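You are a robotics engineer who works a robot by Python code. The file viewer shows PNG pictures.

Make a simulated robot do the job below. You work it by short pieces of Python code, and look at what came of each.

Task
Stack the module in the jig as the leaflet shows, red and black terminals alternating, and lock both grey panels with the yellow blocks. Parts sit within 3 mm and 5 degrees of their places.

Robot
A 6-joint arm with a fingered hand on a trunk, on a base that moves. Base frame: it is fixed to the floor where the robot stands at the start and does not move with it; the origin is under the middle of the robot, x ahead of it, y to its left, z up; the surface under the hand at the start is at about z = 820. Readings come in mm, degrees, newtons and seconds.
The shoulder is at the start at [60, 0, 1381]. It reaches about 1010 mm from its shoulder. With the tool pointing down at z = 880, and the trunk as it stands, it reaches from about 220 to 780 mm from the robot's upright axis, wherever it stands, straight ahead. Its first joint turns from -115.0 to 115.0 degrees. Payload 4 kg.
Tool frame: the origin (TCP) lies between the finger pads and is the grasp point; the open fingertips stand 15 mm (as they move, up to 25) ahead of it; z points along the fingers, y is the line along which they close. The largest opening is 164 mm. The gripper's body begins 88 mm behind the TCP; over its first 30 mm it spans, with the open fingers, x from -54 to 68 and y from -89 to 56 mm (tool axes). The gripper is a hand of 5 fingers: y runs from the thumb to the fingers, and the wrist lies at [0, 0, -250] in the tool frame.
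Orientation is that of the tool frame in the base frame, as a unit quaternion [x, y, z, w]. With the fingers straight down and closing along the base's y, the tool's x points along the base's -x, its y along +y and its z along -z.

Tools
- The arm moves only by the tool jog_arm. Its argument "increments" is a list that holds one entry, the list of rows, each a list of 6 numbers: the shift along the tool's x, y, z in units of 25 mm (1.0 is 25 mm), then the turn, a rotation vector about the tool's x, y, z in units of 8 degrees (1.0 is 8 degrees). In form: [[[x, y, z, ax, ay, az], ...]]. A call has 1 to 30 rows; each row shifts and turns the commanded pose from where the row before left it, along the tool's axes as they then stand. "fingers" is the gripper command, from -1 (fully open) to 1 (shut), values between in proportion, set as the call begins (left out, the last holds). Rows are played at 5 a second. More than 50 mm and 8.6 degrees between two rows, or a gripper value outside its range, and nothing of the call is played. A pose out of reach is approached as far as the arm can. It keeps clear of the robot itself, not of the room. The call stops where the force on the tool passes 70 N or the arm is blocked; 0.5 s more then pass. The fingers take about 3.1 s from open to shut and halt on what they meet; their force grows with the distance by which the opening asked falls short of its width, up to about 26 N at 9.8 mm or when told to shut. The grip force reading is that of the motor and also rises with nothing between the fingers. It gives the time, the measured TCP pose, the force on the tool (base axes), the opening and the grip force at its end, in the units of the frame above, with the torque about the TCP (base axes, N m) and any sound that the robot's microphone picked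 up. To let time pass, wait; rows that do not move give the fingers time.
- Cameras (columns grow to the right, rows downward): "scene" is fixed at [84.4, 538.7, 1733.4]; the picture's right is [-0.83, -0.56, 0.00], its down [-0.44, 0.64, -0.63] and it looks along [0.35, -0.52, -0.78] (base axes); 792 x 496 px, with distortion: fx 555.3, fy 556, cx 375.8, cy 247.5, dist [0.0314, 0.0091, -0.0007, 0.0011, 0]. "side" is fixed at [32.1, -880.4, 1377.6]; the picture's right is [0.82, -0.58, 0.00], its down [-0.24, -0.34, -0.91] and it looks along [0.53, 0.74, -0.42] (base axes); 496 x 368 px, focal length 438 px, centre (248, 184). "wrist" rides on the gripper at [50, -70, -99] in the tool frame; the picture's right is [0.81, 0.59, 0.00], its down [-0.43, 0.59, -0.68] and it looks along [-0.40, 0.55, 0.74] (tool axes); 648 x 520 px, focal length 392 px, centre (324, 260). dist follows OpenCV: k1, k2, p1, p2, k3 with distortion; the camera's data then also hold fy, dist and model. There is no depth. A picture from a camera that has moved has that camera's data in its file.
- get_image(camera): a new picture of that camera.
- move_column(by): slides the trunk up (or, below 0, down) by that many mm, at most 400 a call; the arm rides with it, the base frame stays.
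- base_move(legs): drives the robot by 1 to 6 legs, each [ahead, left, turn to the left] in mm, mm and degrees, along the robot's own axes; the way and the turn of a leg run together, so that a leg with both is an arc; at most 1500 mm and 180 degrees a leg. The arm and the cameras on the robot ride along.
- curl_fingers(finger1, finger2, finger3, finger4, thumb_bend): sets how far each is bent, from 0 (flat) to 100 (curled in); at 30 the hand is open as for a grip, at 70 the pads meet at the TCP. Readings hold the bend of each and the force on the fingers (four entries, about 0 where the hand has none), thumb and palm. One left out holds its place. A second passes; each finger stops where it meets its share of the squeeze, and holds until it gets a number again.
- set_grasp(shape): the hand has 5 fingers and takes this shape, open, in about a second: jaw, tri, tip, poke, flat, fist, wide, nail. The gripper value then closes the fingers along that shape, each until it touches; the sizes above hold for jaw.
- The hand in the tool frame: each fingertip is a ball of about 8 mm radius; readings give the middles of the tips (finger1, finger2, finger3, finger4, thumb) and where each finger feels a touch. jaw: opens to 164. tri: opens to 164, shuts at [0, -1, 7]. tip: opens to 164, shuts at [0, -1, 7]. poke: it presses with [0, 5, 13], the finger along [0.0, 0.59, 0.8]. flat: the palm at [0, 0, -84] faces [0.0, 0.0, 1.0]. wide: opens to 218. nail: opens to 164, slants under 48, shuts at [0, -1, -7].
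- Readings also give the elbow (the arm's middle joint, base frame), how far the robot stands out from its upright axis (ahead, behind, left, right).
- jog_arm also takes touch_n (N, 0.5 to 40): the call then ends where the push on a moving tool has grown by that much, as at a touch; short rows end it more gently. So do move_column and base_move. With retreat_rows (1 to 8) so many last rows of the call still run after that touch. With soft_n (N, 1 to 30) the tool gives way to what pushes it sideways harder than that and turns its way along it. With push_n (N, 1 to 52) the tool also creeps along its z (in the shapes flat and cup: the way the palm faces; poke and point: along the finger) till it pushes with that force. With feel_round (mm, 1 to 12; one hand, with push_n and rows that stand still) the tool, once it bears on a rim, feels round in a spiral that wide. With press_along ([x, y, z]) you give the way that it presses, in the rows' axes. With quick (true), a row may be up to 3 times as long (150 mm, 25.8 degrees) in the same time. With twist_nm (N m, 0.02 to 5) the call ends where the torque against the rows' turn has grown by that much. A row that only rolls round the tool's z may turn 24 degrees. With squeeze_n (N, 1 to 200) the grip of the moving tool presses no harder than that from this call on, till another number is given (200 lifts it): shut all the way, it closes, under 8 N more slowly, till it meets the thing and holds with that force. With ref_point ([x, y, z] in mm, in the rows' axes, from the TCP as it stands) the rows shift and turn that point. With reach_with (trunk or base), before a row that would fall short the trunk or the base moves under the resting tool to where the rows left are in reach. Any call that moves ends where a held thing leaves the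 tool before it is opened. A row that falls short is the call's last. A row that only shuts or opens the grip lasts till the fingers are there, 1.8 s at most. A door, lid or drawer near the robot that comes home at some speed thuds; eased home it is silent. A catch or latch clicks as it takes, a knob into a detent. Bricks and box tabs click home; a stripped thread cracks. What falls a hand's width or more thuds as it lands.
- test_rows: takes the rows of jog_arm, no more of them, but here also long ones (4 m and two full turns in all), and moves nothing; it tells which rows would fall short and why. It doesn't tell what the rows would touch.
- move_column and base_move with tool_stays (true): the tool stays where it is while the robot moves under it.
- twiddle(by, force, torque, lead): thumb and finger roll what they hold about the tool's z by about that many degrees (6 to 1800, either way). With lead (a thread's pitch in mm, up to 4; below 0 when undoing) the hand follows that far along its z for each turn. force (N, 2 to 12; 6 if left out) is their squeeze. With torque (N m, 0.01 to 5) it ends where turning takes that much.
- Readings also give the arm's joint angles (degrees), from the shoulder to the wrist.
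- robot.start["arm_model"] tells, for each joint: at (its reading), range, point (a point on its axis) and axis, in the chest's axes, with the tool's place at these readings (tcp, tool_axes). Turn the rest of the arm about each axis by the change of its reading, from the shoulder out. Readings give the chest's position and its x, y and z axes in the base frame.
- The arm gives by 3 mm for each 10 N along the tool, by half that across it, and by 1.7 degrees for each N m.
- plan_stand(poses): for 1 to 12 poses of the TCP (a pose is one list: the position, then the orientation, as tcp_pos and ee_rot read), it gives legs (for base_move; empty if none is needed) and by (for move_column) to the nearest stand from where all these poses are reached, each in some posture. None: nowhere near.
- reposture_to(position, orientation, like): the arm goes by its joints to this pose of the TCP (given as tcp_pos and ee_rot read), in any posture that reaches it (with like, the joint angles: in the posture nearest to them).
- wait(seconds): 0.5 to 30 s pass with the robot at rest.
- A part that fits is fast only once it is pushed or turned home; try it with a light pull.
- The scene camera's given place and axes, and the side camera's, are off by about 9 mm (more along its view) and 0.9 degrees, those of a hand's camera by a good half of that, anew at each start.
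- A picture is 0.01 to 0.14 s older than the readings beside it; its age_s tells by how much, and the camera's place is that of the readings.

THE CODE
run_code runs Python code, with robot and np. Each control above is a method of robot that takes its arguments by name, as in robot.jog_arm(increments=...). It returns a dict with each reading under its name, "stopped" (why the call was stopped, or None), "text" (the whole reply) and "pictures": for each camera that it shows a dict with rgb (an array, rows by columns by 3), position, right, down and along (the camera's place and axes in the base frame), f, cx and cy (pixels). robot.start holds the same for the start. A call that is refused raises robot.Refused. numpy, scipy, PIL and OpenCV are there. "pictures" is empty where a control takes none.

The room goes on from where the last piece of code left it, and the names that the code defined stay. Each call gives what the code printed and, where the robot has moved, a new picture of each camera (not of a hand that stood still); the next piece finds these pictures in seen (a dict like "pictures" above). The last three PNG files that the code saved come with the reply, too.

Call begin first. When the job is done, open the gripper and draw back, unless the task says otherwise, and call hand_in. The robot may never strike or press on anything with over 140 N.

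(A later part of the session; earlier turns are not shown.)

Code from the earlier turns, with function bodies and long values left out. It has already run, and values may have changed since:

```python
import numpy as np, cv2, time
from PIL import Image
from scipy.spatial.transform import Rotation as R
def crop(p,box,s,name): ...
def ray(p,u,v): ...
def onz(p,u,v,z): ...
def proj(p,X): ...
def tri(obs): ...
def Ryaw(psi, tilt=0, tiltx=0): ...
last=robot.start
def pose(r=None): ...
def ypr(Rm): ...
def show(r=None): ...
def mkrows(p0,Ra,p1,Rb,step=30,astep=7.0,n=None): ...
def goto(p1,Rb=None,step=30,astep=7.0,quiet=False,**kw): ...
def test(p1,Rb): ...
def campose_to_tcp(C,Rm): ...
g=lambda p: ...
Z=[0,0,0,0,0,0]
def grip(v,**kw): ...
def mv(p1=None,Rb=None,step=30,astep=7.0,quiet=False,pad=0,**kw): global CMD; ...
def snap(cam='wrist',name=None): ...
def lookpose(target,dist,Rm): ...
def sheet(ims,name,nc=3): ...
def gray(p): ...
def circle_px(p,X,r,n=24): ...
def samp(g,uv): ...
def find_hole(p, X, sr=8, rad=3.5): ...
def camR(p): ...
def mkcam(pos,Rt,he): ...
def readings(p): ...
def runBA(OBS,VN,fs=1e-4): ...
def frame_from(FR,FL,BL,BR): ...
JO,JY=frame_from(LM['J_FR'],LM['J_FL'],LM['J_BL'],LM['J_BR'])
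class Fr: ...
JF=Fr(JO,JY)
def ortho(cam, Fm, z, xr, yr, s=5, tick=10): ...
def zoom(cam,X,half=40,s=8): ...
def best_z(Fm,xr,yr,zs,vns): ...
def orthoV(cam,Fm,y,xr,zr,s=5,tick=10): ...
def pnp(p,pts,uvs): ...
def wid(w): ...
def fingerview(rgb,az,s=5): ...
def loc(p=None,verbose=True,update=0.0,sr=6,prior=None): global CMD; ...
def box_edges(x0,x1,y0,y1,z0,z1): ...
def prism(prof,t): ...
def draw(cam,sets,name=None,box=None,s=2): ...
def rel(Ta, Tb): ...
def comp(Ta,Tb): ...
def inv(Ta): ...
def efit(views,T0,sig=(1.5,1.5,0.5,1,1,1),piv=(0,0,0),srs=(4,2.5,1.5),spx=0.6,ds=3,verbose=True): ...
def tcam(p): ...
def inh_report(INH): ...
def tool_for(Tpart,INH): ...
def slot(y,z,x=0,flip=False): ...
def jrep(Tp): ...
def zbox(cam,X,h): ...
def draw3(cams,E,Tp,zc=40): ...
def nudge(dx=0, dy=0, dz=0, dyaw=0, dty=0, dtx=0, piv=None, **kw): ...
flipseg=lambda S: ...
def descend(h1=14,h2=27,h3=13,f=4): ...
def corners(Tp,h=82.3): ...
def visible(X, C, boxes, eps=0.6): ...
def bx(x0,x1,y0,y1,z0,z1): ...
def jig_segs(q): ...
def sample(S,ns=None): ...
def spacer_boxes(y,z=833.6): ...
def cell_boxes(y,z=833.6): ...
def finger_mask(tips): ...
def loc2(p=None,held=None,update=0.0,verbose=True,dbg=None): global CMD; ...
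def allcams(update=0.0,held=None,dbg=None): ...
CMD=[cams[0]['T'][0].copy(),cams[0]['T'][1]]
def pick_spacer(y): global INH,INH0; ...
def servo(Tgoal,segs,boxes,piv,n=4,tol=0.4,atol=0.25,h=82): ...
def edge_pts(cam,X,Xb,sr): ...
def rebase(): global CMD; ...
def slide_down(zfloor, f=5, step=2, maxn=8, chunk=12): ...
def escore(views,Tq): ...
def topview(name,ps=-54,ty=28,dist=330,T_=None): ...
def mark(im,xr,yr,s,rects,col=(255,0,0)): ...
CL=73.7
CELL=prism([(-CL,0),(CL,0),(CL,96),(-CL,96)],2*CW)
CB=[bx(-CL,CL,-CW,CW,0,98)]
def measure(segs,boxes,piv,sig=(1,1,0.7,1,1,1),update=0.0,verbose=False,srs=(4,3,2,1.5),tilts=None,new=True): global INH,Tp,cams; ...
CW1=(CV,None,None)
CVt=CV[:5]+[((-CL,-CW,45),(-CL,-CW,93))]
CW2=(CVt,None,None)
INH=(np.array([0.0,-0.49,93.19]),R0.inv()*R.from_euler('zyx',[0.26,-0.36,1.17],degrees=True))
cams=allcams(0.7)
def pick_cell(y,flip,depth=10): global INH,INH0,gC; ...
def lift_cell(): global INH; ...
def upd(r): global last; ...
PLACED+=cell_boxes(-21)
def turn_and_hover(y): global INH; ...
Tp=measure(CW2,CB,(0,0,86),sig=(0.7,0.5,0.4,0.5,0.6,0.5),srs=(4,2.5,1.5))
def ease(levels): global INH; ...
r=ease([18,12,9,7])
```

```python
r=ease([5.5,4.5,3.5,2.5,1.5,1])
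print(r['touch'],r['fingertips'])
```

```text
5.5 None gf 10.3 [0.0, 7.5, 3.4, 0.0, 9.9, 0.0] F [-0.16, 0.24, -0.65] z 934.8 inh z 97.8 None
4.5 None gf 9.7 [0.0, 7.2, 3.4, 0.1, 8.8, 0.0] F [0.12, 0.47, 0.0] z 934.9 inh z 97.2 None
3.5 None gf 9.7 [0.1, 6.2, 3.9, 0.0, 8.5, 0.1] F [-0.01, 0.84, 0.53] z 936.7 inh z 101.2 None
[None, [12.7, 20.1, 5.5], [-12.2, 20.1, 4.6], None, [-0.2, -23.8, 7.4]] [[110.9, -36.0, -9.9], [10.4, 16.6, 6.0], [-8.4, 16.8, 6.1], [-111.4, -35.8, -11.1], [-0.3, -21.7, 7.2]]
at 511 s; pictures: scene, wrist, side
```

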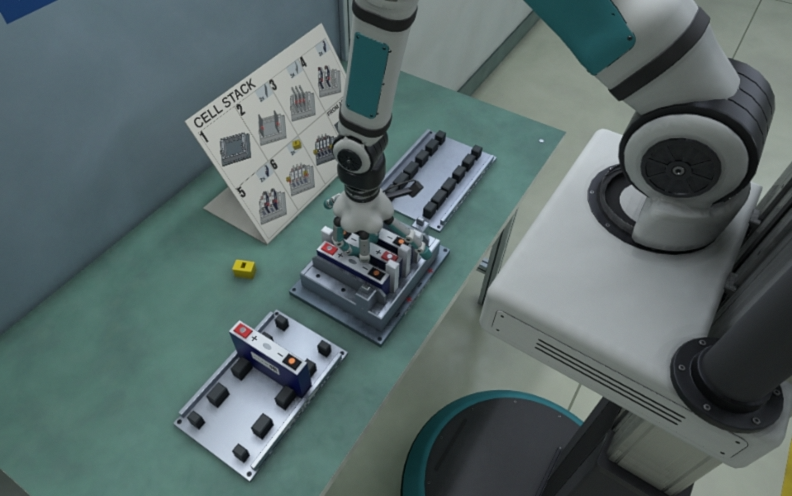

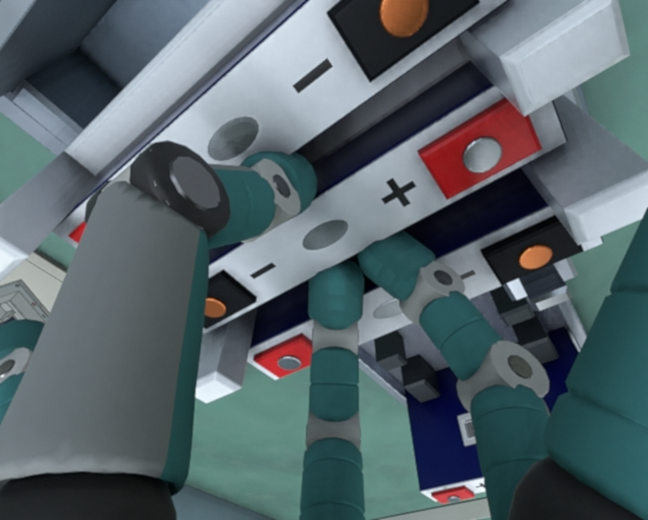

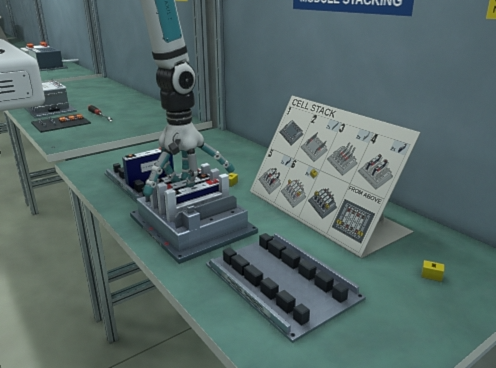

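```python
r=nudge(dz=4,step=1,fingers=wid(30)); print(r['touch'])
r=nudge(dz=22,step=5,touch_n=6)
r=mv(JF.w([0,20,1020]),Ryaw(JY),step=15,pad=1)
PLACED+=cell_boxes(20.9)
cam=loc2(update=0.7)
draw(cam,[(CELL,slot(y,832.6),(255,0,0)) for y in(-21,20.9,62.7)],'a.png')
p=pick_cell(-30,True,depth=8.5)
lift_cell()
turn_and_hover(-62.7-1.5)
Tp=measure(CW1,CB,(0,0,86),update=0.5); inh_report(INH); corners(Tp,CL)
```

```text
t 512.1 p [465.5  16.7 939.2] yaw,ty,tx [0.46, -0.01, -1.6] F [1.2, 1.0, 1.5] T [0.05, 0.0, 0.03] w 30.8 gf 0.0 stop None
[None, [14.0, 23.9, 5.9], [-13.9, 24.3, 5.5], None, [0.3, -33.2, 7.7]]
t 513.5 p [466.9  14.8 958.9] yaw,ty,tx [0.46, -0.01, -1.6] F [0.2, -0.2, 0.7] T [0.01, 0.0, 0.0] w 29.3 gf 0.1 stop None
t 515.0 p [ 467.4   12.6 1019.4] yaw,ty,tx [1.38, 0.11, -0.0] F [0.1, -0.6, 0.5] T [0.03, 0.03, 0.0] w 29.3 gf 0.0 stop None
loc2 ['C_FR'] edges 90 inl 60 sd [0.29 0.31 0.21]
  tool [ 466.07   12.77 1020.68] [1.24 0.19 0.02] vs cmd [-0.63 -0.83  0.68  0.02  0.19 -0.12]
t 522.8 p [ 479.7  278.1 1061.8] yaw,ty,tx [-178.85, -0.23, -0.23] F [0.0, 0.3, -0.4] T [-0.01, -0.01, -0.03] w 41.7 gf 0.1 stop None
loc2 ['J_FL', 'J_BL', 'J_BR', 'H_L2', 'C_FR'] edges 240 inl 161 sd [0.32 0.28 0.32]
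  tool [ 480.88  276.6  1062.23] [-178.     -0.2    -0.24] vs cmd [ 0.47  0.05  0.23 -0.24 -0.2   0.68]
t 523.9 p [479.3 277.8 982.3] yaw,ty,tx [-179.08, -0.11, 0.34] F [0.4, -0.2, -0.2] T [0.01, 0.01, 0.01] w 41.8 gf 0.0 stop None
loc2 ['J_BL', 'H_L2', 'C_FR'] edges 90 inl 59 sd [0.32 0.32 0.32]
  tool [479.75 277.45 981.75] [-179.02   -0.23    0.27] vs cmd [-0.67  0.9  -0.25  0.27 -0.22 -0.34]
t 525.0 p [480.  277.1 946.8] yaw,ty,tx [-179.08, -0.11, 0.34] F [0.3, -0.6, -0.3] T [0.0, -0.03, -0.01] w 41.8 gf 0.1 stop None
loc2 ['J_BL', 'H_L1', 'H_L2'] edges 60 inl 28 sd [0.33 0.35 0.35]
  tool [480.32 277.45 947.02] [-179.04   -0.17    0.24] vs cmd [-0.1   0.9   0.02  0.24 -0.17 -0.37]
t 526.7 p [480.3 277.8 922.8] yaw,ty,tx [-178.85, 0.12, 0.23] F [0.8, 1.5, -0.2] T [-0.04, 0.05, -0.01] w 41.8 gf 0.0 stop None
26.7 25.5 [None, [10.5, 11.6, 5.8], [-10.7, 11.6, 6.0], None, [-0.8, -15.6, 6.1]]
[9.0, 65.0, 65.0, 9.0, 64.0] [0.1, 13.2, 14.3, 0.1, 27.1, 0.0]
loc2 ['J_BL', 'H_L2'] edges 36 inl 7 sd [0.32 0.42 0.37]
  tool [481.15 276.79 921.56] [-178.73    0.11    0.15] vs cmd [ 0.73  0.24 -0.44  0.15  0.11 -0.06]
in hand: bottom [-0.57 -1.73 94.06] top [-0.69 -1.91 24.06] rot(zyx) [0.06 0.1  0.15]
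t 533.2 p [479.9 276.8 929.6] yaw,ty,tx [-178.85, 0.12, 0.23] F [0.3, 0.4, -8.2] T [-0.01, 0.03, -0.01] w 98.6 gf 27.3 stop None
[0.15, -0.22, -7.58] [3.0, 65.0, 65.0, 0.0, 64.0] [0.1, 13.0, 13.5, 0.0, 26.9, 0.0] [None, [11.0, 11.6, 5.9], [-11.1, 11.9, 6.6], None, [0.0, -14.7, 5.9]]
fit [0.12 0.04 0.17 0.14 0.6  0.41] sd [0.08 0.16 0.22 0.07 0.11 0.09]
    19/20:0.05 5/7:-0.14 2/4:-0.51 29/30:0.04 7/7:-0.06 11/24:0.39 10/23:0.01
in hand: bottom [ 0.21 -1.48 93.89] top [-0.65 -1.83 23.9 ] rot(zyx) [0.46 0.7  0.29]
t 534.9 p [479.9 275.1 962.3] yaw,ty,tx [-178.85, 0.23, 0.11] F [0.4, -0.2, -7.0] T [-0.03, 0.03, 0.04] w 98.6 gf 27.0 stop None
t 537.5 p [ 481.6  277.4 1078.1] yaw,ty,tx [-178.85, 0.23, 0.11] F [-0.1, 0.0, -7.5] T [-0.02, -0.02, 0.01] w 98.6 gf 26.6 stop None
fit [-0.84  0.42 -0.7   0.33 -0.5  -0.27] sd [0.09 0.16 0.23 0.07 0.09 0.08]
    18/20:0.05 6/7:-0.10 4/4:-0.41 28/30:0.08 2/7:-0.70 24/24:0.04 22/23:0.04
in hand: bottom [ 0.31 -0.56 94.57] top [ 0.06 -1.32 24.58] rot(zyx) [0.19 0.2  0.62]
t 543.0 p [ 469.7  250.6 1077.9] yaw,ty,tx [-90.0, 0.0, -0.0] F [0.4, 0.7, -7.6] T [0.01, -0.04, 0.0] w 98.6 gf 27.0 stop None
t 548.8 p [ 469.2  170.7 1077.1] yaw,ty,tx [1.38, 0.34, -0.0] F [-0.1, 0.6, -7.7] T [0.0, -0.02, -0.01] w 98.6 gf 26.9 stop None
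fit [ 0.01 -0.02 -0.23  0.21  0.1   0.08] sd [0.09 0.15 0.22 0.06 0.09 0.08]
    20/20:0.04 5/7:-0.14 4/4:-0.25 27/30:0.04 3/7:-0.63 24/24:0.03 22/23:-0.01
in hand: bottom [ 0.45 -0.27 94.8 ] top [ 0.08 -1.28 24.81] rot(zyx) [0.27 0.31 0.83]
t 553.4 p [ 469.3  -68.9 1072.9] yaw,ty,tx [0.92, -0.12, -0.57] F [0.2, 0.3, -7.8] T [0.02, -0.02, -0.02] w 98.6 gf 27.3 stop None
loc2 ['J_BR', 'H_R1', 'H_R2', 'P_BL'] edges 93 inl 72 sd [0.28 0.29 0.34]
  tool [ 468.43  -68.64 1073.62] [ 0.87 -0.05 -0.59] vs cmd [-0.18  0.29 -1.16  0.23  0.27 -0.22]
t 554.6 p [ 468.1  -70.2 1049.5] yaw,ty,tx [0.8, -0.81, -0.68] F [-0.7, 0.1, -7.3] T [0.03, 0.0, 0.01] w 98.6 gf 27.1 stop None
loc2 ['J_BR', 'H_R1', 'H_R2', 'P_BL'] edges 85 inl 70 sd [0.25 0.26 0.31]
  tool [ 468.28  -69.17 1050.84] [ 0.87 -0.63 -0.73] vs cmd [-0.33 -0.24  0.06  0.09 -0.31 -0.21]
scores ['0.84/-63.8']
JIG frame: bottom [  0.49 -63.79 955.87] rot zyx [-0.21 -0.47  0.5 ]
in hand: bottom [ 0.14  0.24 94.99] top [-0.05 -1.28 25.  ] rot(zyx) [0.27 0.16 1.25]
   corner [-73.2  -63.51 955.27]
   corner [ 74.19 -64.06 956.46]
at 555 s; pictures: scene, wrist, side, a.png
```

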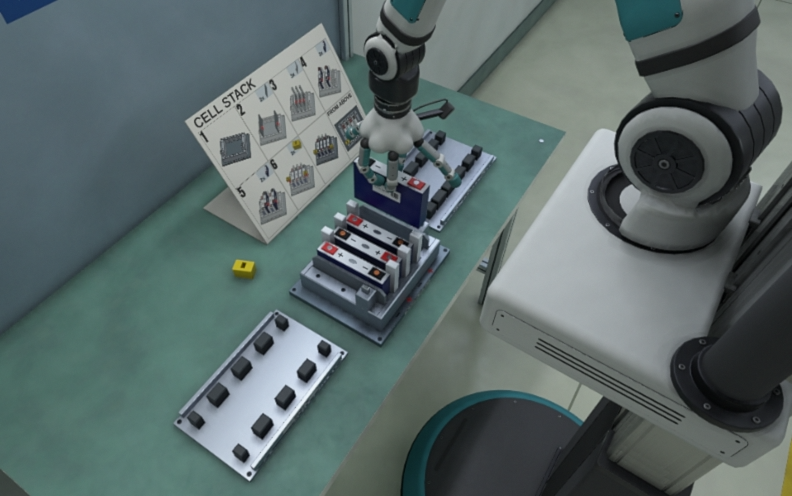

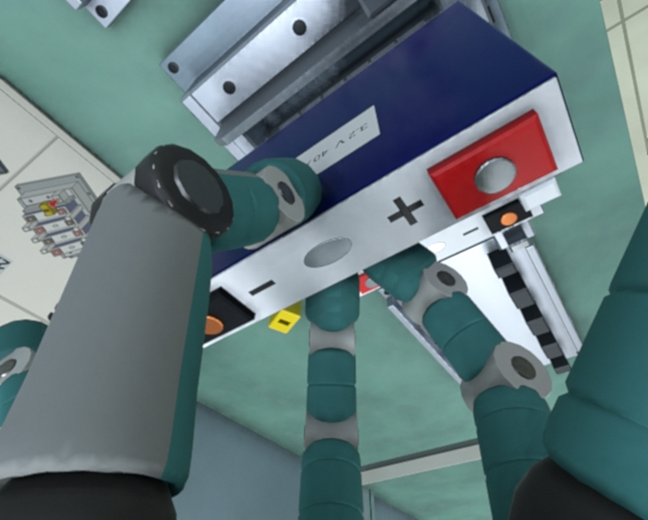

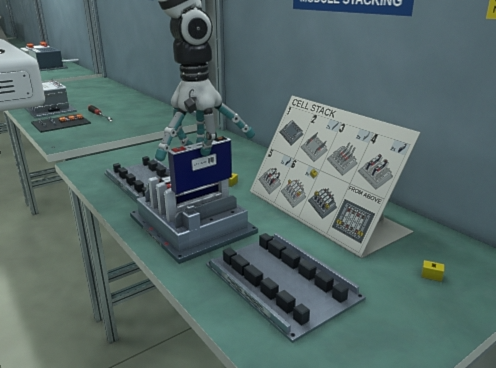

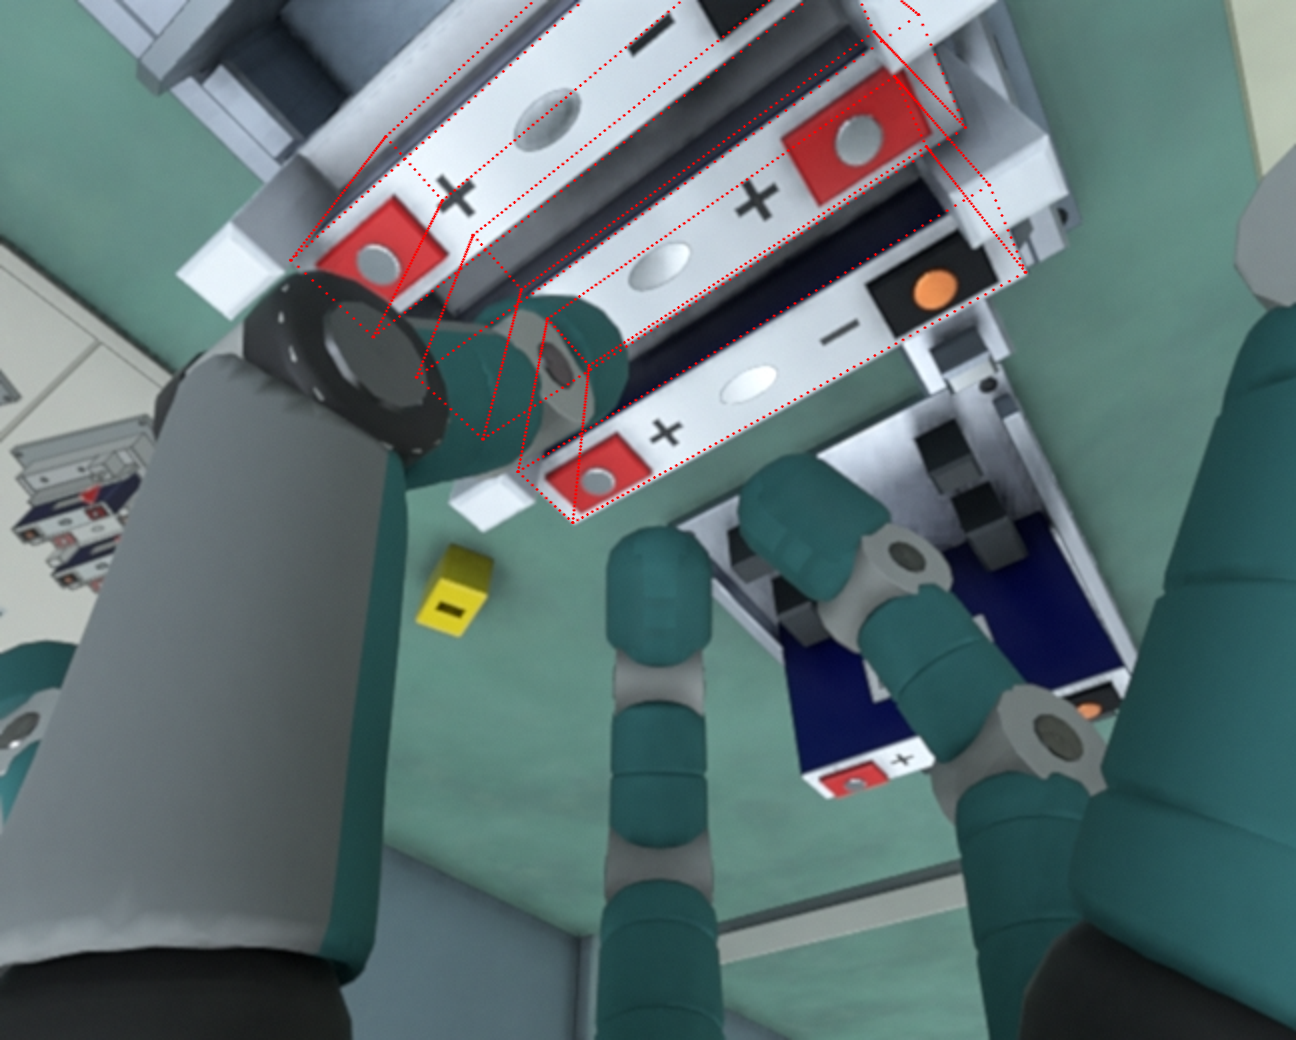

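```python
import inspect
r=nudge(dz=-40,step=5,pad=2,touch_n=5)
print(r['stopped'])
Tp=measure(CW1,CB,(0,0,86))
print(INH)
```

```text
t 556.8 p [ 468.7  -68.4 1010.3] yaw,ty,tx [1.26, -0.58, -0.8] F [0.2, -0.4, -7.1] T [0.02, 0.02, -0.02] w 98.6 gf 26.4 stop None
None
loc2 ['J_BR', 'H_R1', 'H_R2', 'P_BL'] edges 95 inl 81 sd [0.2  0.2  0.23]
  tool [ 468.8   -68.51 1010.73] [ 1.18 -0.48 -0.72] vs cmd [ 0.36  0.54 -0.09  0.05  0.    0.2 ]
scores ['0.79/-63.2']
JIG frame: bottom [  0.87 -63.16 915.74] rot zyx [-0.01 -0.4   0.5 ]
(array([ 0.04,  0.2 , 94.99]), Rotation.from_matrix(array([[-1.  ,  0.  , -0.  ],
                            [ 0.  ,  1.  , -0.02],
                            [ 0.  , -0.02, -1.  ]])))
at 557 s; pictures: scene, wrist, side
```

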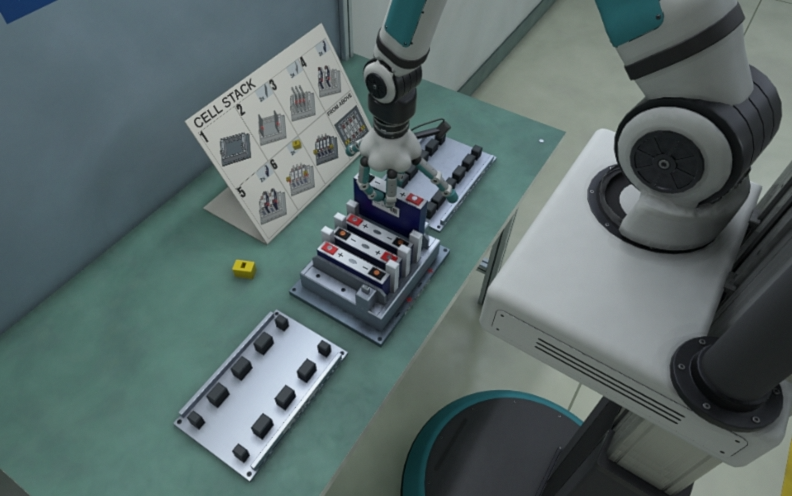

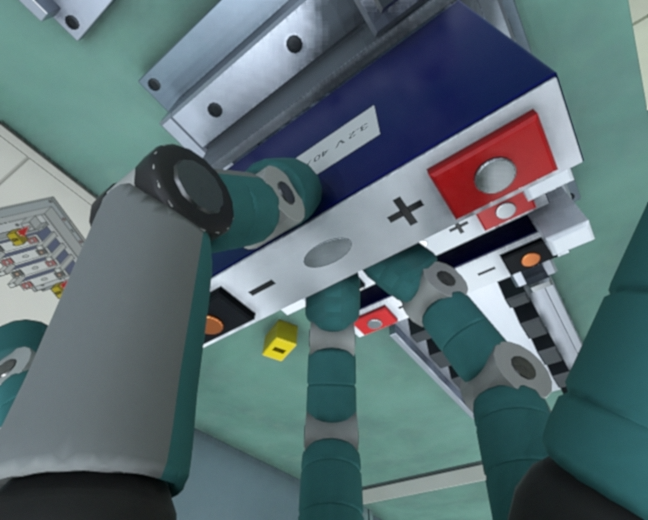

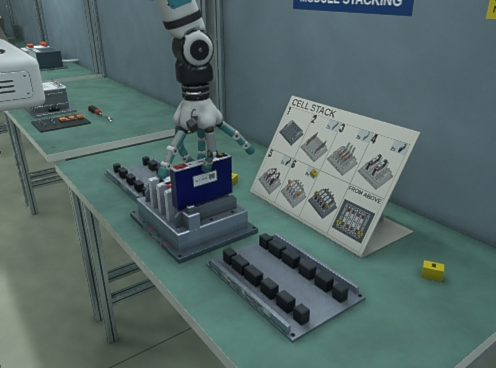

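```python
ok=servo(slot(-62.6,915),CW1,CB,(0,0,86),n=3)
print(ok)
```

```text
loc2 ['J_BR', 'H_R1', 'H_R2', 'P_BL'] edges 95 inl 80 sd [0.2  0.2  0.24]
  tool [ 468.8   -68.51 1010.7 ] [ 1.17 -0.48 -0.72] vs cmd [ 0.35  0.55 -0.12  0.05 -0.01  0.2 ]
scores ['0.79/-63.1']
JIG frame: bottom [  0.92 -63.13 915.68] rot zyx [-0.04 -0.45  0.51]
loc2 ['J_BR', 'H_R1', 'H_R2', 'P_BL'] edges 93 inl 82 sd [0.2  0.2  0.24]
  tool [ 468.25  -66.8  1010.87] [ 1.19  0.01 -1.04] vs cmd [0.   1.15 0.73 0.1  0.04 0.17]
scores ['0.82/-61.8']
JIG frame: bottom [ -0.45 -61.84 915.86] rot zyx [0.   0.09 0.24]
loc2 ['J_BR', 'H_R1', 'H_R2', 'P_BL'] edges 97 inl 82 sd [0.19 0.2  0.24]
  tool [ 468.26  -67.76 1009.36] [ 1.16 -0.21 -1.4 ] vs cmd [-0.23  0.57  0.08 -0.12 -0.1   0.14]
scores ['0.76/-64.3']
JIG frame: bottom [  0.25 -64.31 914.79] rot zyx [-0.19 -0.3  -0.48]
False
at 560 s; pictures: scene, wrist, side
```

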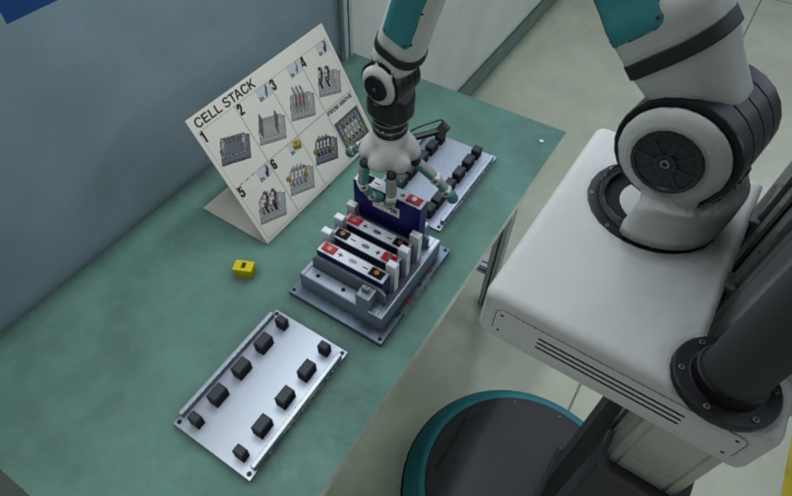

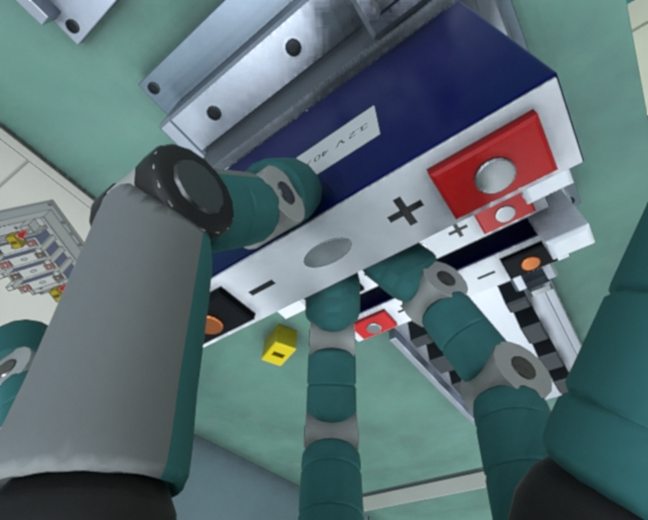

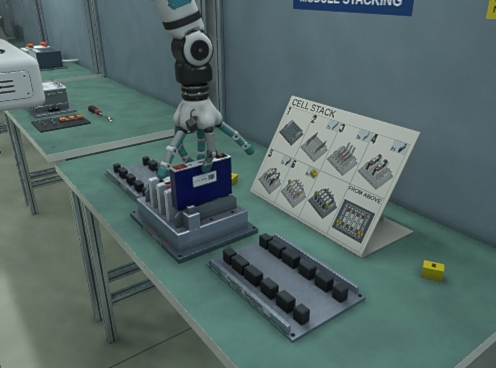

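```python
r=nudge(dy=1.1,dz=1,quiet=True,pad=2,touch_n=5)
Tp=measure(CW1,CB,(0,0,86))
draw3(cams,CELL,Tp,900) if False else None
print(last['force'])
```

```text
loc2 ['J_BR', 'H_R1', 'H_R2', 'P_BL'] edges 96 inl 80 sd [0.2  0.19 0.23]
  tool [ 467.97  -66.92 1010.42] [ 1.16 -0.2  -1.4 ] vs cmd [-0.51  0.3   0.14 -0.12 -0.09  0.14]
scores ['0.79/-64.9']
JIG frame: bottom [  0.38 -64.86 916.51] rot zyx [-0.29 -0.43 -1.05]
[0.3, 0.6, -6.9]
at 561 s; pictures: scene, wrist, side
```

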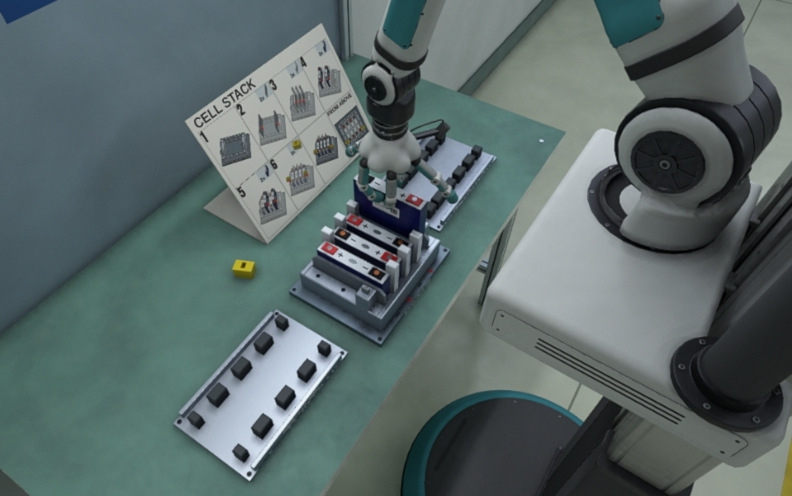

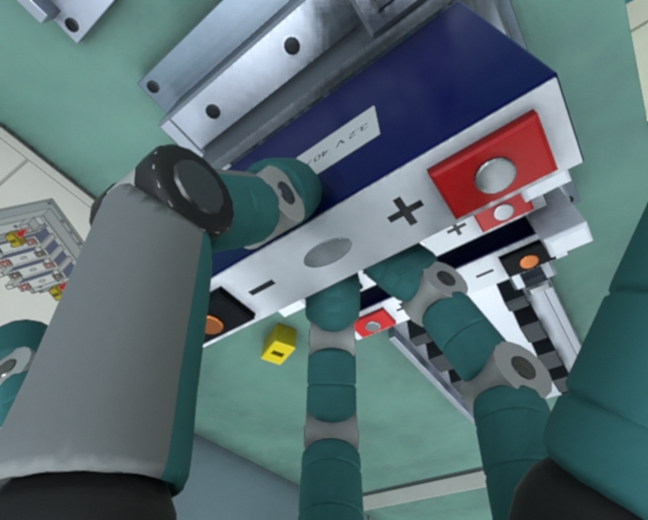

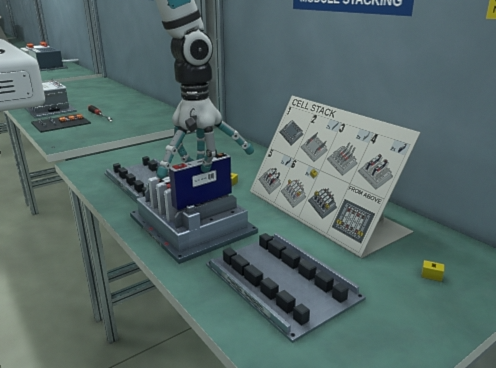

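```python
print(INH[0],INH[1].as_euler('zyx',degrees=True))
INH_b=INH
INH_a=(np.array([0.04,0.2,94.99]),None)
# rebuild first estimate from the first measurement
Tt=(np.array([468.8,-68.51,1010.73]),None)
print(CW1)
```

```text
[-0.76 -2.03 93.99] [179.9    0.27 179.65]
([((-72, -13.2, 96), (-12, -13.2, 96)), ((22, -13.2, 96), (45, -13.2, 96)), ((-72, 13.2, 96), (-58, 13.2, 96)), ((-35, 13.2, 96), (55, 13.2, 96)), ((-73.7, -11, 96), (-73.7, 11, 96)), ((-73.7, -13.2, 20), (-73.7, -13.2, 93)), ((-55, -13.2, 0), (15, -13.2, 0))], None, None)
at 561 s; pictures: none, as the robot has not moved
```

```python
Ttool=(np.array([468.8,-68.51,1010.73]),Ryaw(1.18,-0.48,-0.72))
Tp1=(JF.w([0.87,-63.16,915.74]),JF.R*R.from_euler('zyx',[-0.01,-0.4,0.5],degrees=True))
INH_a=rel(Ttool,Tp1); print(INH_a[0],INH_a[1].as_euler('zyx',degrees=True))
cam,sc,dc=cams
Ta=comp(cam['T'],INH_a); Tb=comp(cam['T'],INH_b); jrep(Ta); jrep(Tb)
E=box_edges(*CB[0]) if False else CELL
box=(180,0,600,200)
raw=draw(cam,[],box=box,s=3)
ov=draw(cam,[(E,Ta,(255,0,0)),(E,Tb,(0,255,0))],box=box,s=3)
Image.fromarray(np.vstack([raw,ov])).save('a.png')
X=Ta[0]+[0,0,40]
Image.fromarray(np.hstack([draw(c,[(E,Ta,(255,0,0))],box=zbox(c,X,55),s=7) for c in(sc,dc)])).save('b.png')
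```

```text
[ 0.05  0.19 95.  ] [-179.84   -0.07  178.77]
JIG frame: bottom [ -0.43 -62.66 915.45] rot zyx [-0.04 -0.1  -0.17]
JIG frame: bottom [  0.38 -64.86 916.51] rot zyx [-0.29 -0.43 -1.05]
at 561 s; pictures: a.png, b.png
```

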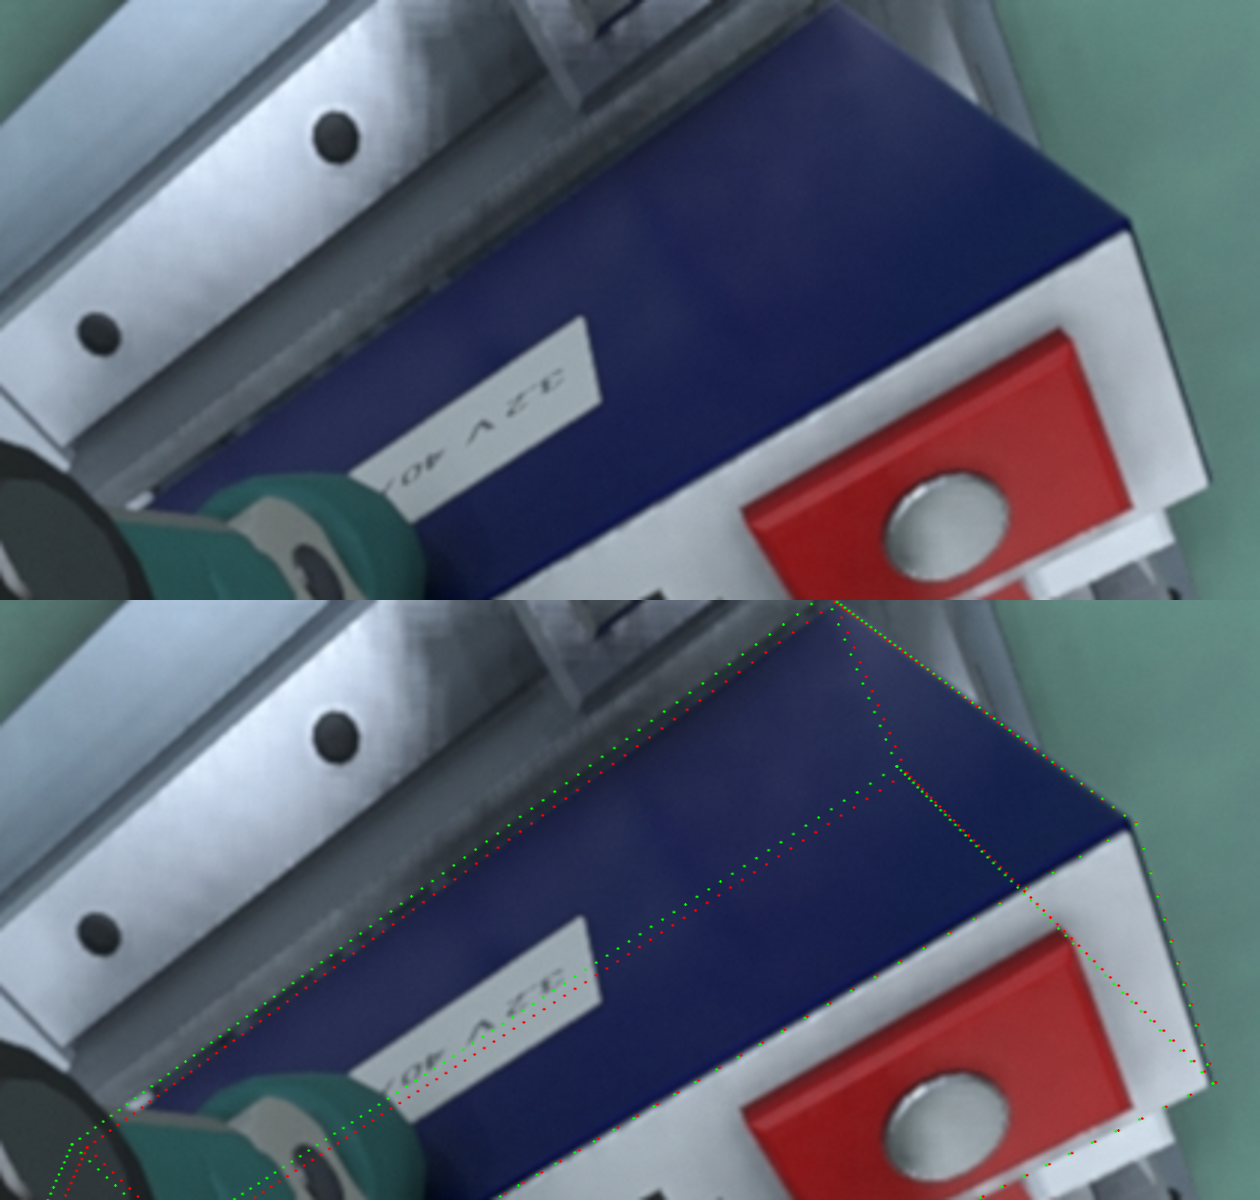

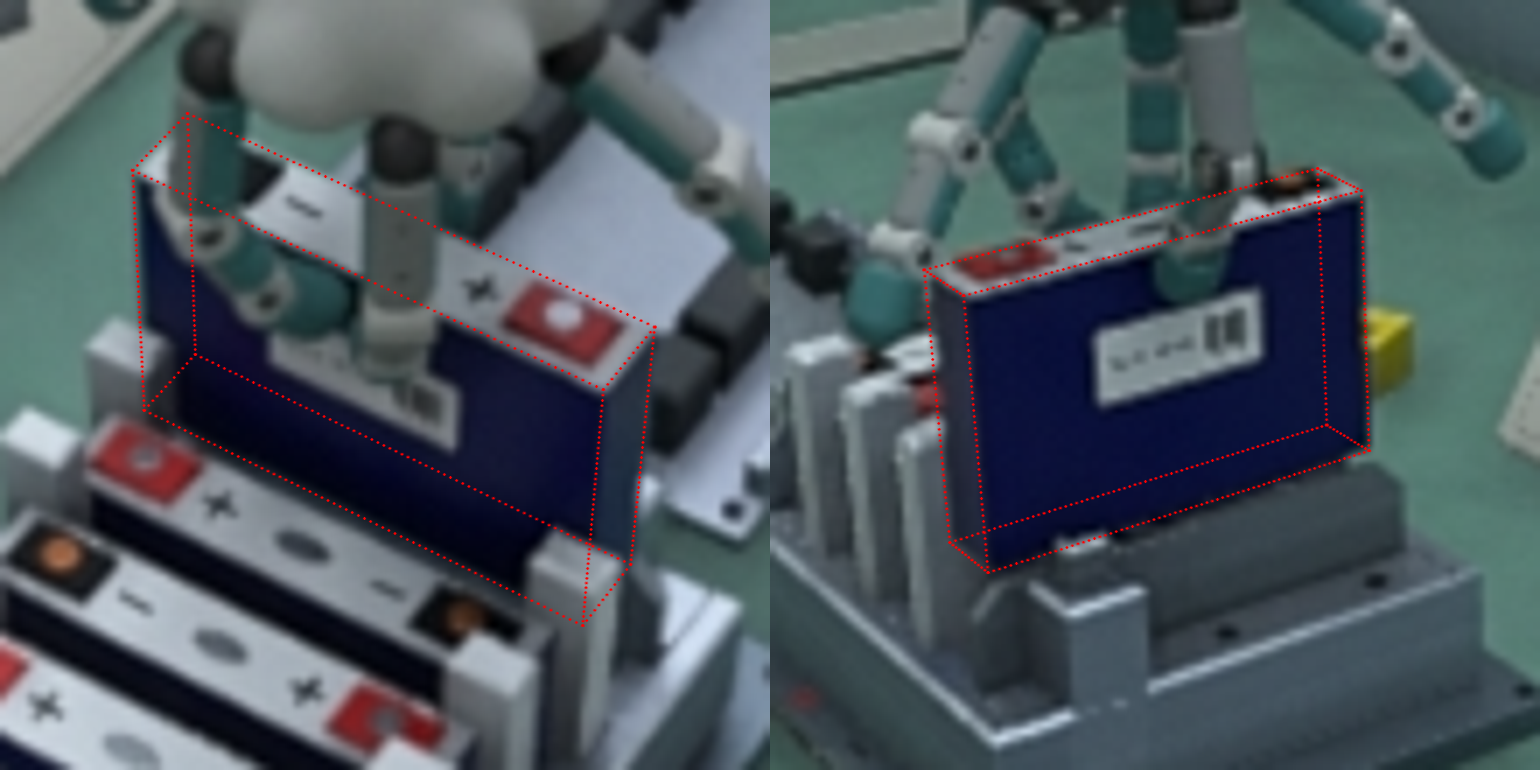

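```python
INH=INH_a
r=nudge(dx=0.3,dz=-10,step=2,pad=2,touch_n=5)
if not r['stopped']:
    r=nudge(dz=-23,step=4,pad=3,touch_n=5)
print(r['stopped'],r.get('mean force'))
Tp=measure(CW2,CB,(0,0,86),sig=(0.7,0.5,0.4,0.5,0.6,0.5),srs=(4,2.5,1.5))
```

```text
t 562.4 p [ 470.5  -66.8 1000.4] yaw,ty,tx [1.14, -0.36, -1.49] F [-0.1, -0.3, -7.9] T [0.04, -0.01, -0.01] w 98.6 gf 26.9 stop None
t 564.4 p [469.4 -65.9 977. ] yaw,ty,tx [1.14, -0.36, -1.49] F [0.4, 0.2, -8.1] T [0.03, -0.01, -0.01] w 98.6 gf 26.8 stop None
None [0.06, -0.24, -7.81]
loc2 ['J_BR', 'H_R1', 'H_R2', 'P_BL'] edges 90 inl 87 sd [0.15 0.15 0.19]
  tool [468.67 -66.42 977.5 ] [ 1.18 -0.18 -1.39] vs cmd [-0.1   0.8   0.22 -0.12 -0.08  0.17]
scores ['0.72/-62.0']
JIG frame: bottom [  0.56 -62.03 882.63] rot zyx [-0.12 -0.26 -0.02]
at 564 s; pictures: scene, wrist, side
```

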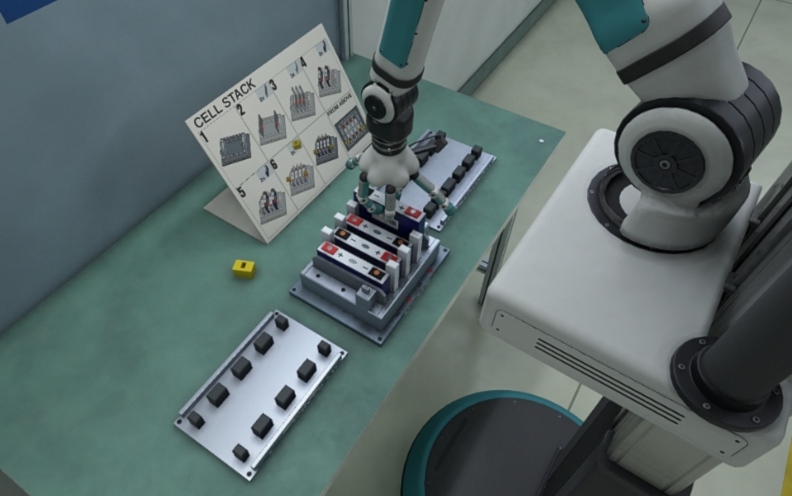

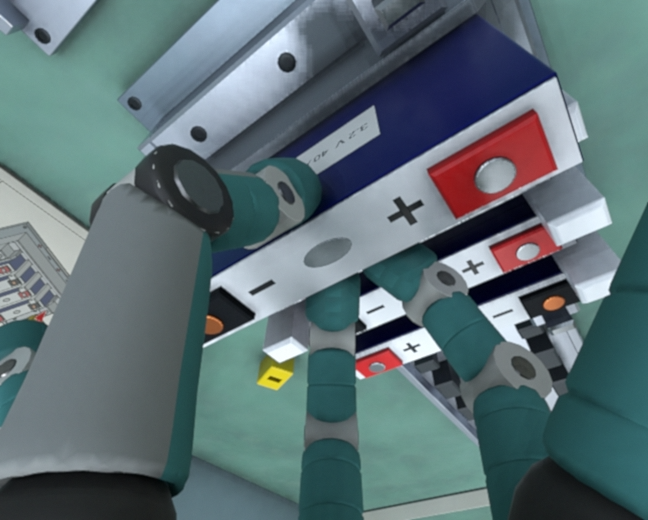

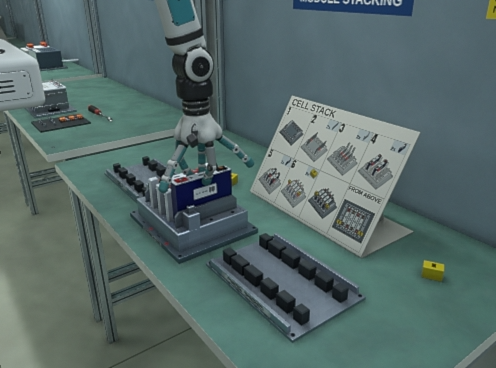

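```python
r=nudge(dx=-0.2,dy=-0.5,dz=-1,quiet=True,pad=1,touch_n=5)
r=nudge(dz=-10,step=1.5,pad=3,touch_n=5)
print(r['stopped'],r.get('mean force'))
if not r['stopped']:
    r=nudge(dz=940-CMD[0][2],step=3,pad=3,touch_n=5)
    print(r['stopped'],r.get('mean force'))
```

```text
t 567.3 p [468.7 -68.8 965.7] yaw,ty,tx [1.14, -0.36, -1.49] F [0.4, -0.7, -7.6] T [0.0, -0.05, 0.0] w 98.6 gf 26.5 stop None
None [-0.24, -0.28, -7.65]
t 569.9 p [468.5 -67.5 939.8] yaw,ty,tx [1.14, -0.36, -1.49] F [-1.5, -0.9, -8.0] T [0.02, 0.03, -0.02] w 98.6 gf 27.6 stop None
None [0.02, 0.46, -7.78]
at 570 s; pictures: scene, wrist, side
```

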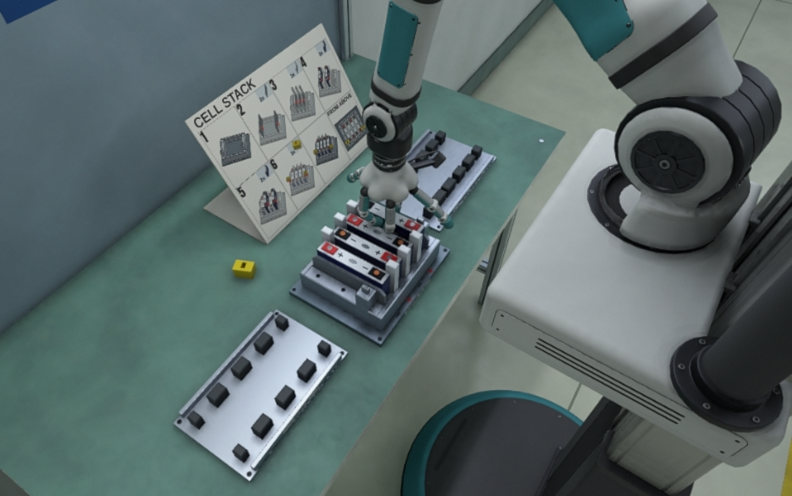

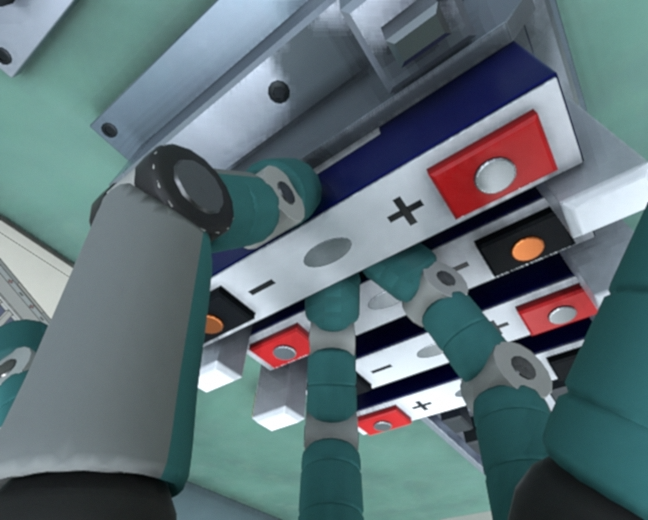

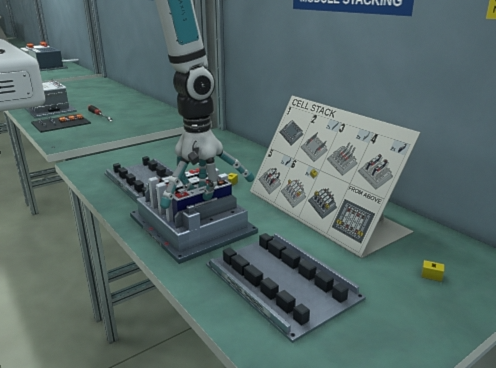

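```python
for i in range(10):
    r=nudge(dz=-1.5,step=1.5,pad=3,touch_n=6,quiet=True)
    Fm=r.get('mean force') or r['force']
    print(round(CMD[0][2],1),r['tcp_pos'],Fm,r['stopped'],r['touch'])
    if r['stopped'] or Fm[2]>-4.0: break
```

```text
938.5 [469.1, -67.4, 938.8] [-0.29, 0.04, -7.51] None [None, [9.8, 12.2, 4.9], [-10.9, 12.3, 5.8], None, [0.3, -15.3, 6.4]]
937.0 [469.4, -68.2, 936.6] [0.08, -0.74, -6.02] None [None, [11.5, 14.2, 4.8], [-10.6, 13.0, 4.7], None, [0.3, -16.3, 6.6]]
935.5 [468.5, -68.2, 937.4] [0.73, -2.49, -2.21] None [None, [11.2, 14.2, 5.2], [-10.8, 13.2, 5.8], None, [-0.4, -16.4, 5.8]]
at 573 s; pictures: scene, wrist, side
```

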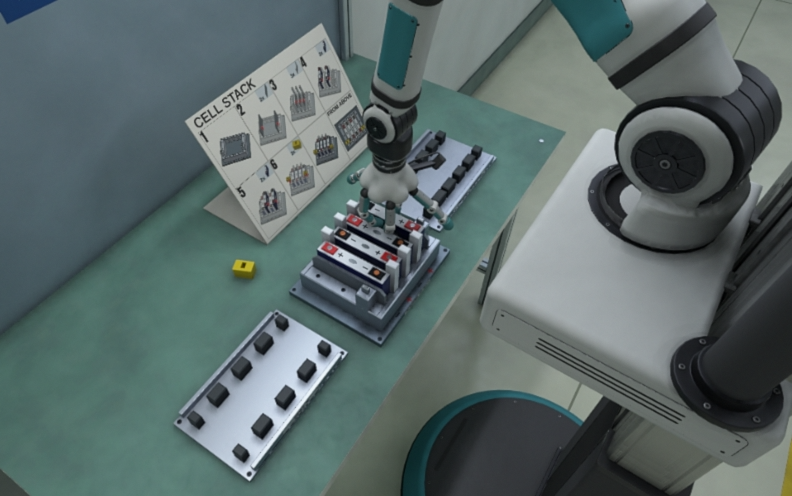

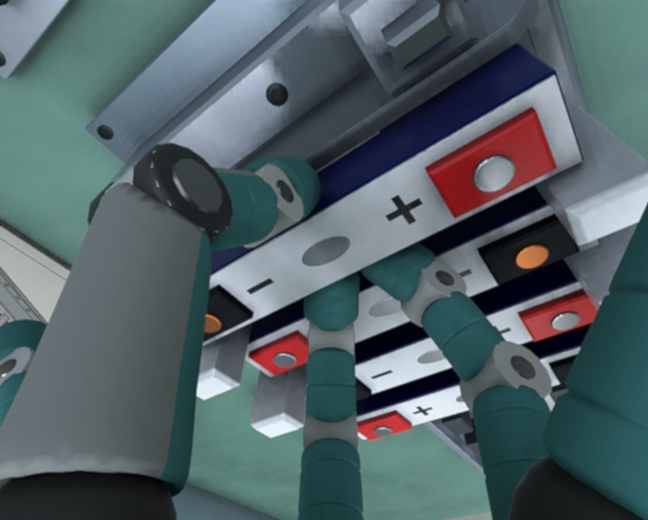

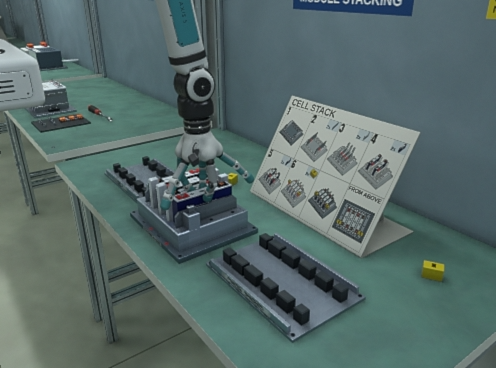

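```python
r=nudge(dz=0.8,quiet=True,pad=2)
print(r.get('mean force'))
r=ease([18,12,9,7])
if INH[0][2]<100 and not r['stopped']:
    r=ease([5.5,4.5,3.5,2.5,1.5,1])
```

```text
[0.93, -2.62, -2.56]
18 None gf 19.5 [0.0, 11.8, 10.1, 0.0, 16.9, 0.1] F [0.45, -2.73, -2.65] z 937.4 inh z 96.0 None
12 None gf 14.5 [0.1, 9.3, 7.6, 0.1, 11.6, 0.1] F [0.78, -3.06, -2.24] z 937.4 inh z 95.9 None
9 None gf 11.3 [0.0, 7.7, 6.0, 0.0, 8.1, 0.0] F [0.45, -3.2, -3.01] z 937.2 inh z 96.3 None
7 None gf 8.4 [0.0, 5.1, 5.4, 0.0, 6.2, 0.1] F [0.34, -2.82, -2.67] z 937.6 inh z 98.9 None
5.5 None gf 7.8 [0.1, 4.7, 5.9, 0.0, 5.8, 0.0] F [0.44, -3.08, -1.81] z 937.8 inh z 100.4 None
at 579 s; pictures: scene, wrist, side
```

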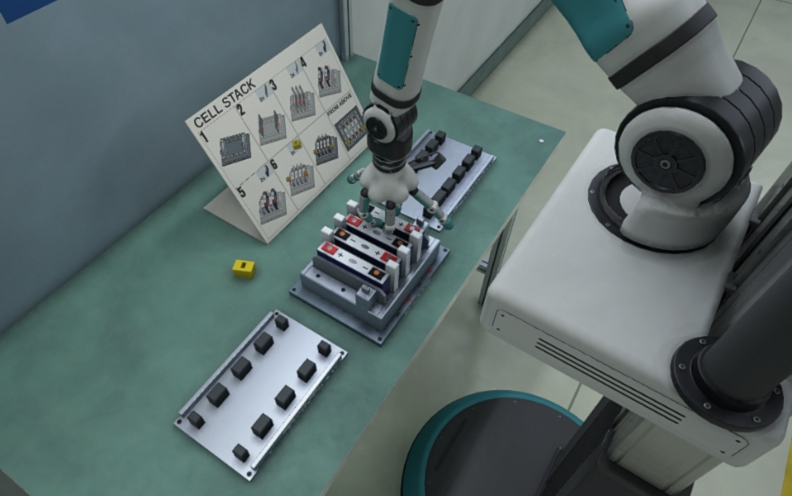

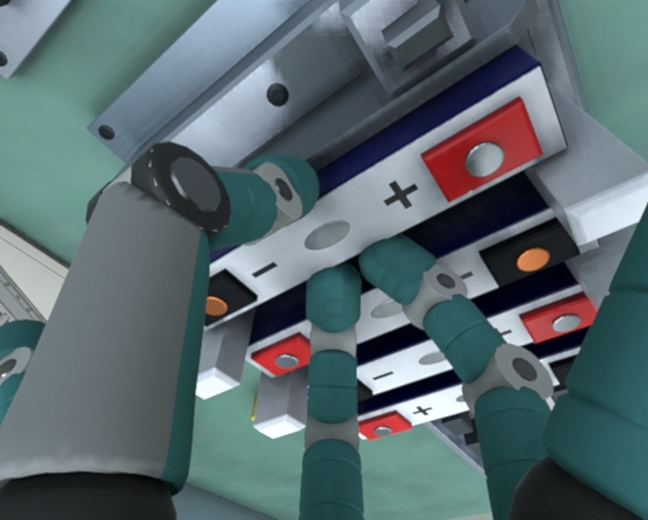

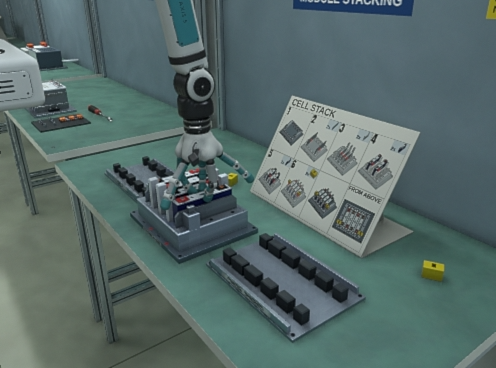

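```python
for sq in (4.5,3.5,2.5,1.5,1):
    r=ease([sq])
    if r['stopped']: break
Tp=measure(CW2,CB,(0,0,86),sig=(0.7,0.5,2,0.5,0.6,0.5),srs=(5,3,1.5))
```

```text
4.5 None gf 6.3 [0.1, 3.6, 3.4, 0.0, 4.8, 0.0] F [-0.14, -3.11, -0.81] z 936.5 inh z 100.6 None
3.5 None gf 4.8 [0.1, 3.3, 2.0, 0.1, 4.3, 0.1] F [-0.44, -3.25, -0.2] z 936.9 inh z 101.1 None
2.5 None gf 3.9 [0.1, 3.0, 1.7, 0.0, 3.0, 0.0] F [-0.11, -2.53, 0.91] z 937.5 inh z 101.7 None
1.5 None gf 3.0 [0.0, 3.0, 1.8, 0.0, 2.3, 0.1] F [0.07, -2.3, 1.25] z 937.5 inh z 101.8 None
1 None gf 3.0 [0.1, 2.7, 1.4, 0.0, 1.3, 0.0] F [0.11, -1.68, 1.14] z 937.5 inh z 102.0 None
loc2 ['J_BR', 'H_R1'] edges 97 inl 73 sd [0.12 0.12 0.18]
  tool [468.18 -66.55 937.77] [ 1.14 -0.33 -1.41] vs cmd [-0.4   1.17  1.47 -0.13 -0.22  0.13]
scores ['0.17/-61.9']
JIG frame: bottom [ -6.46 -61.89 835.23] rot zyx [-0.82  4.34  0.35]
at 583 s; pictures: scene, wrist, side
```

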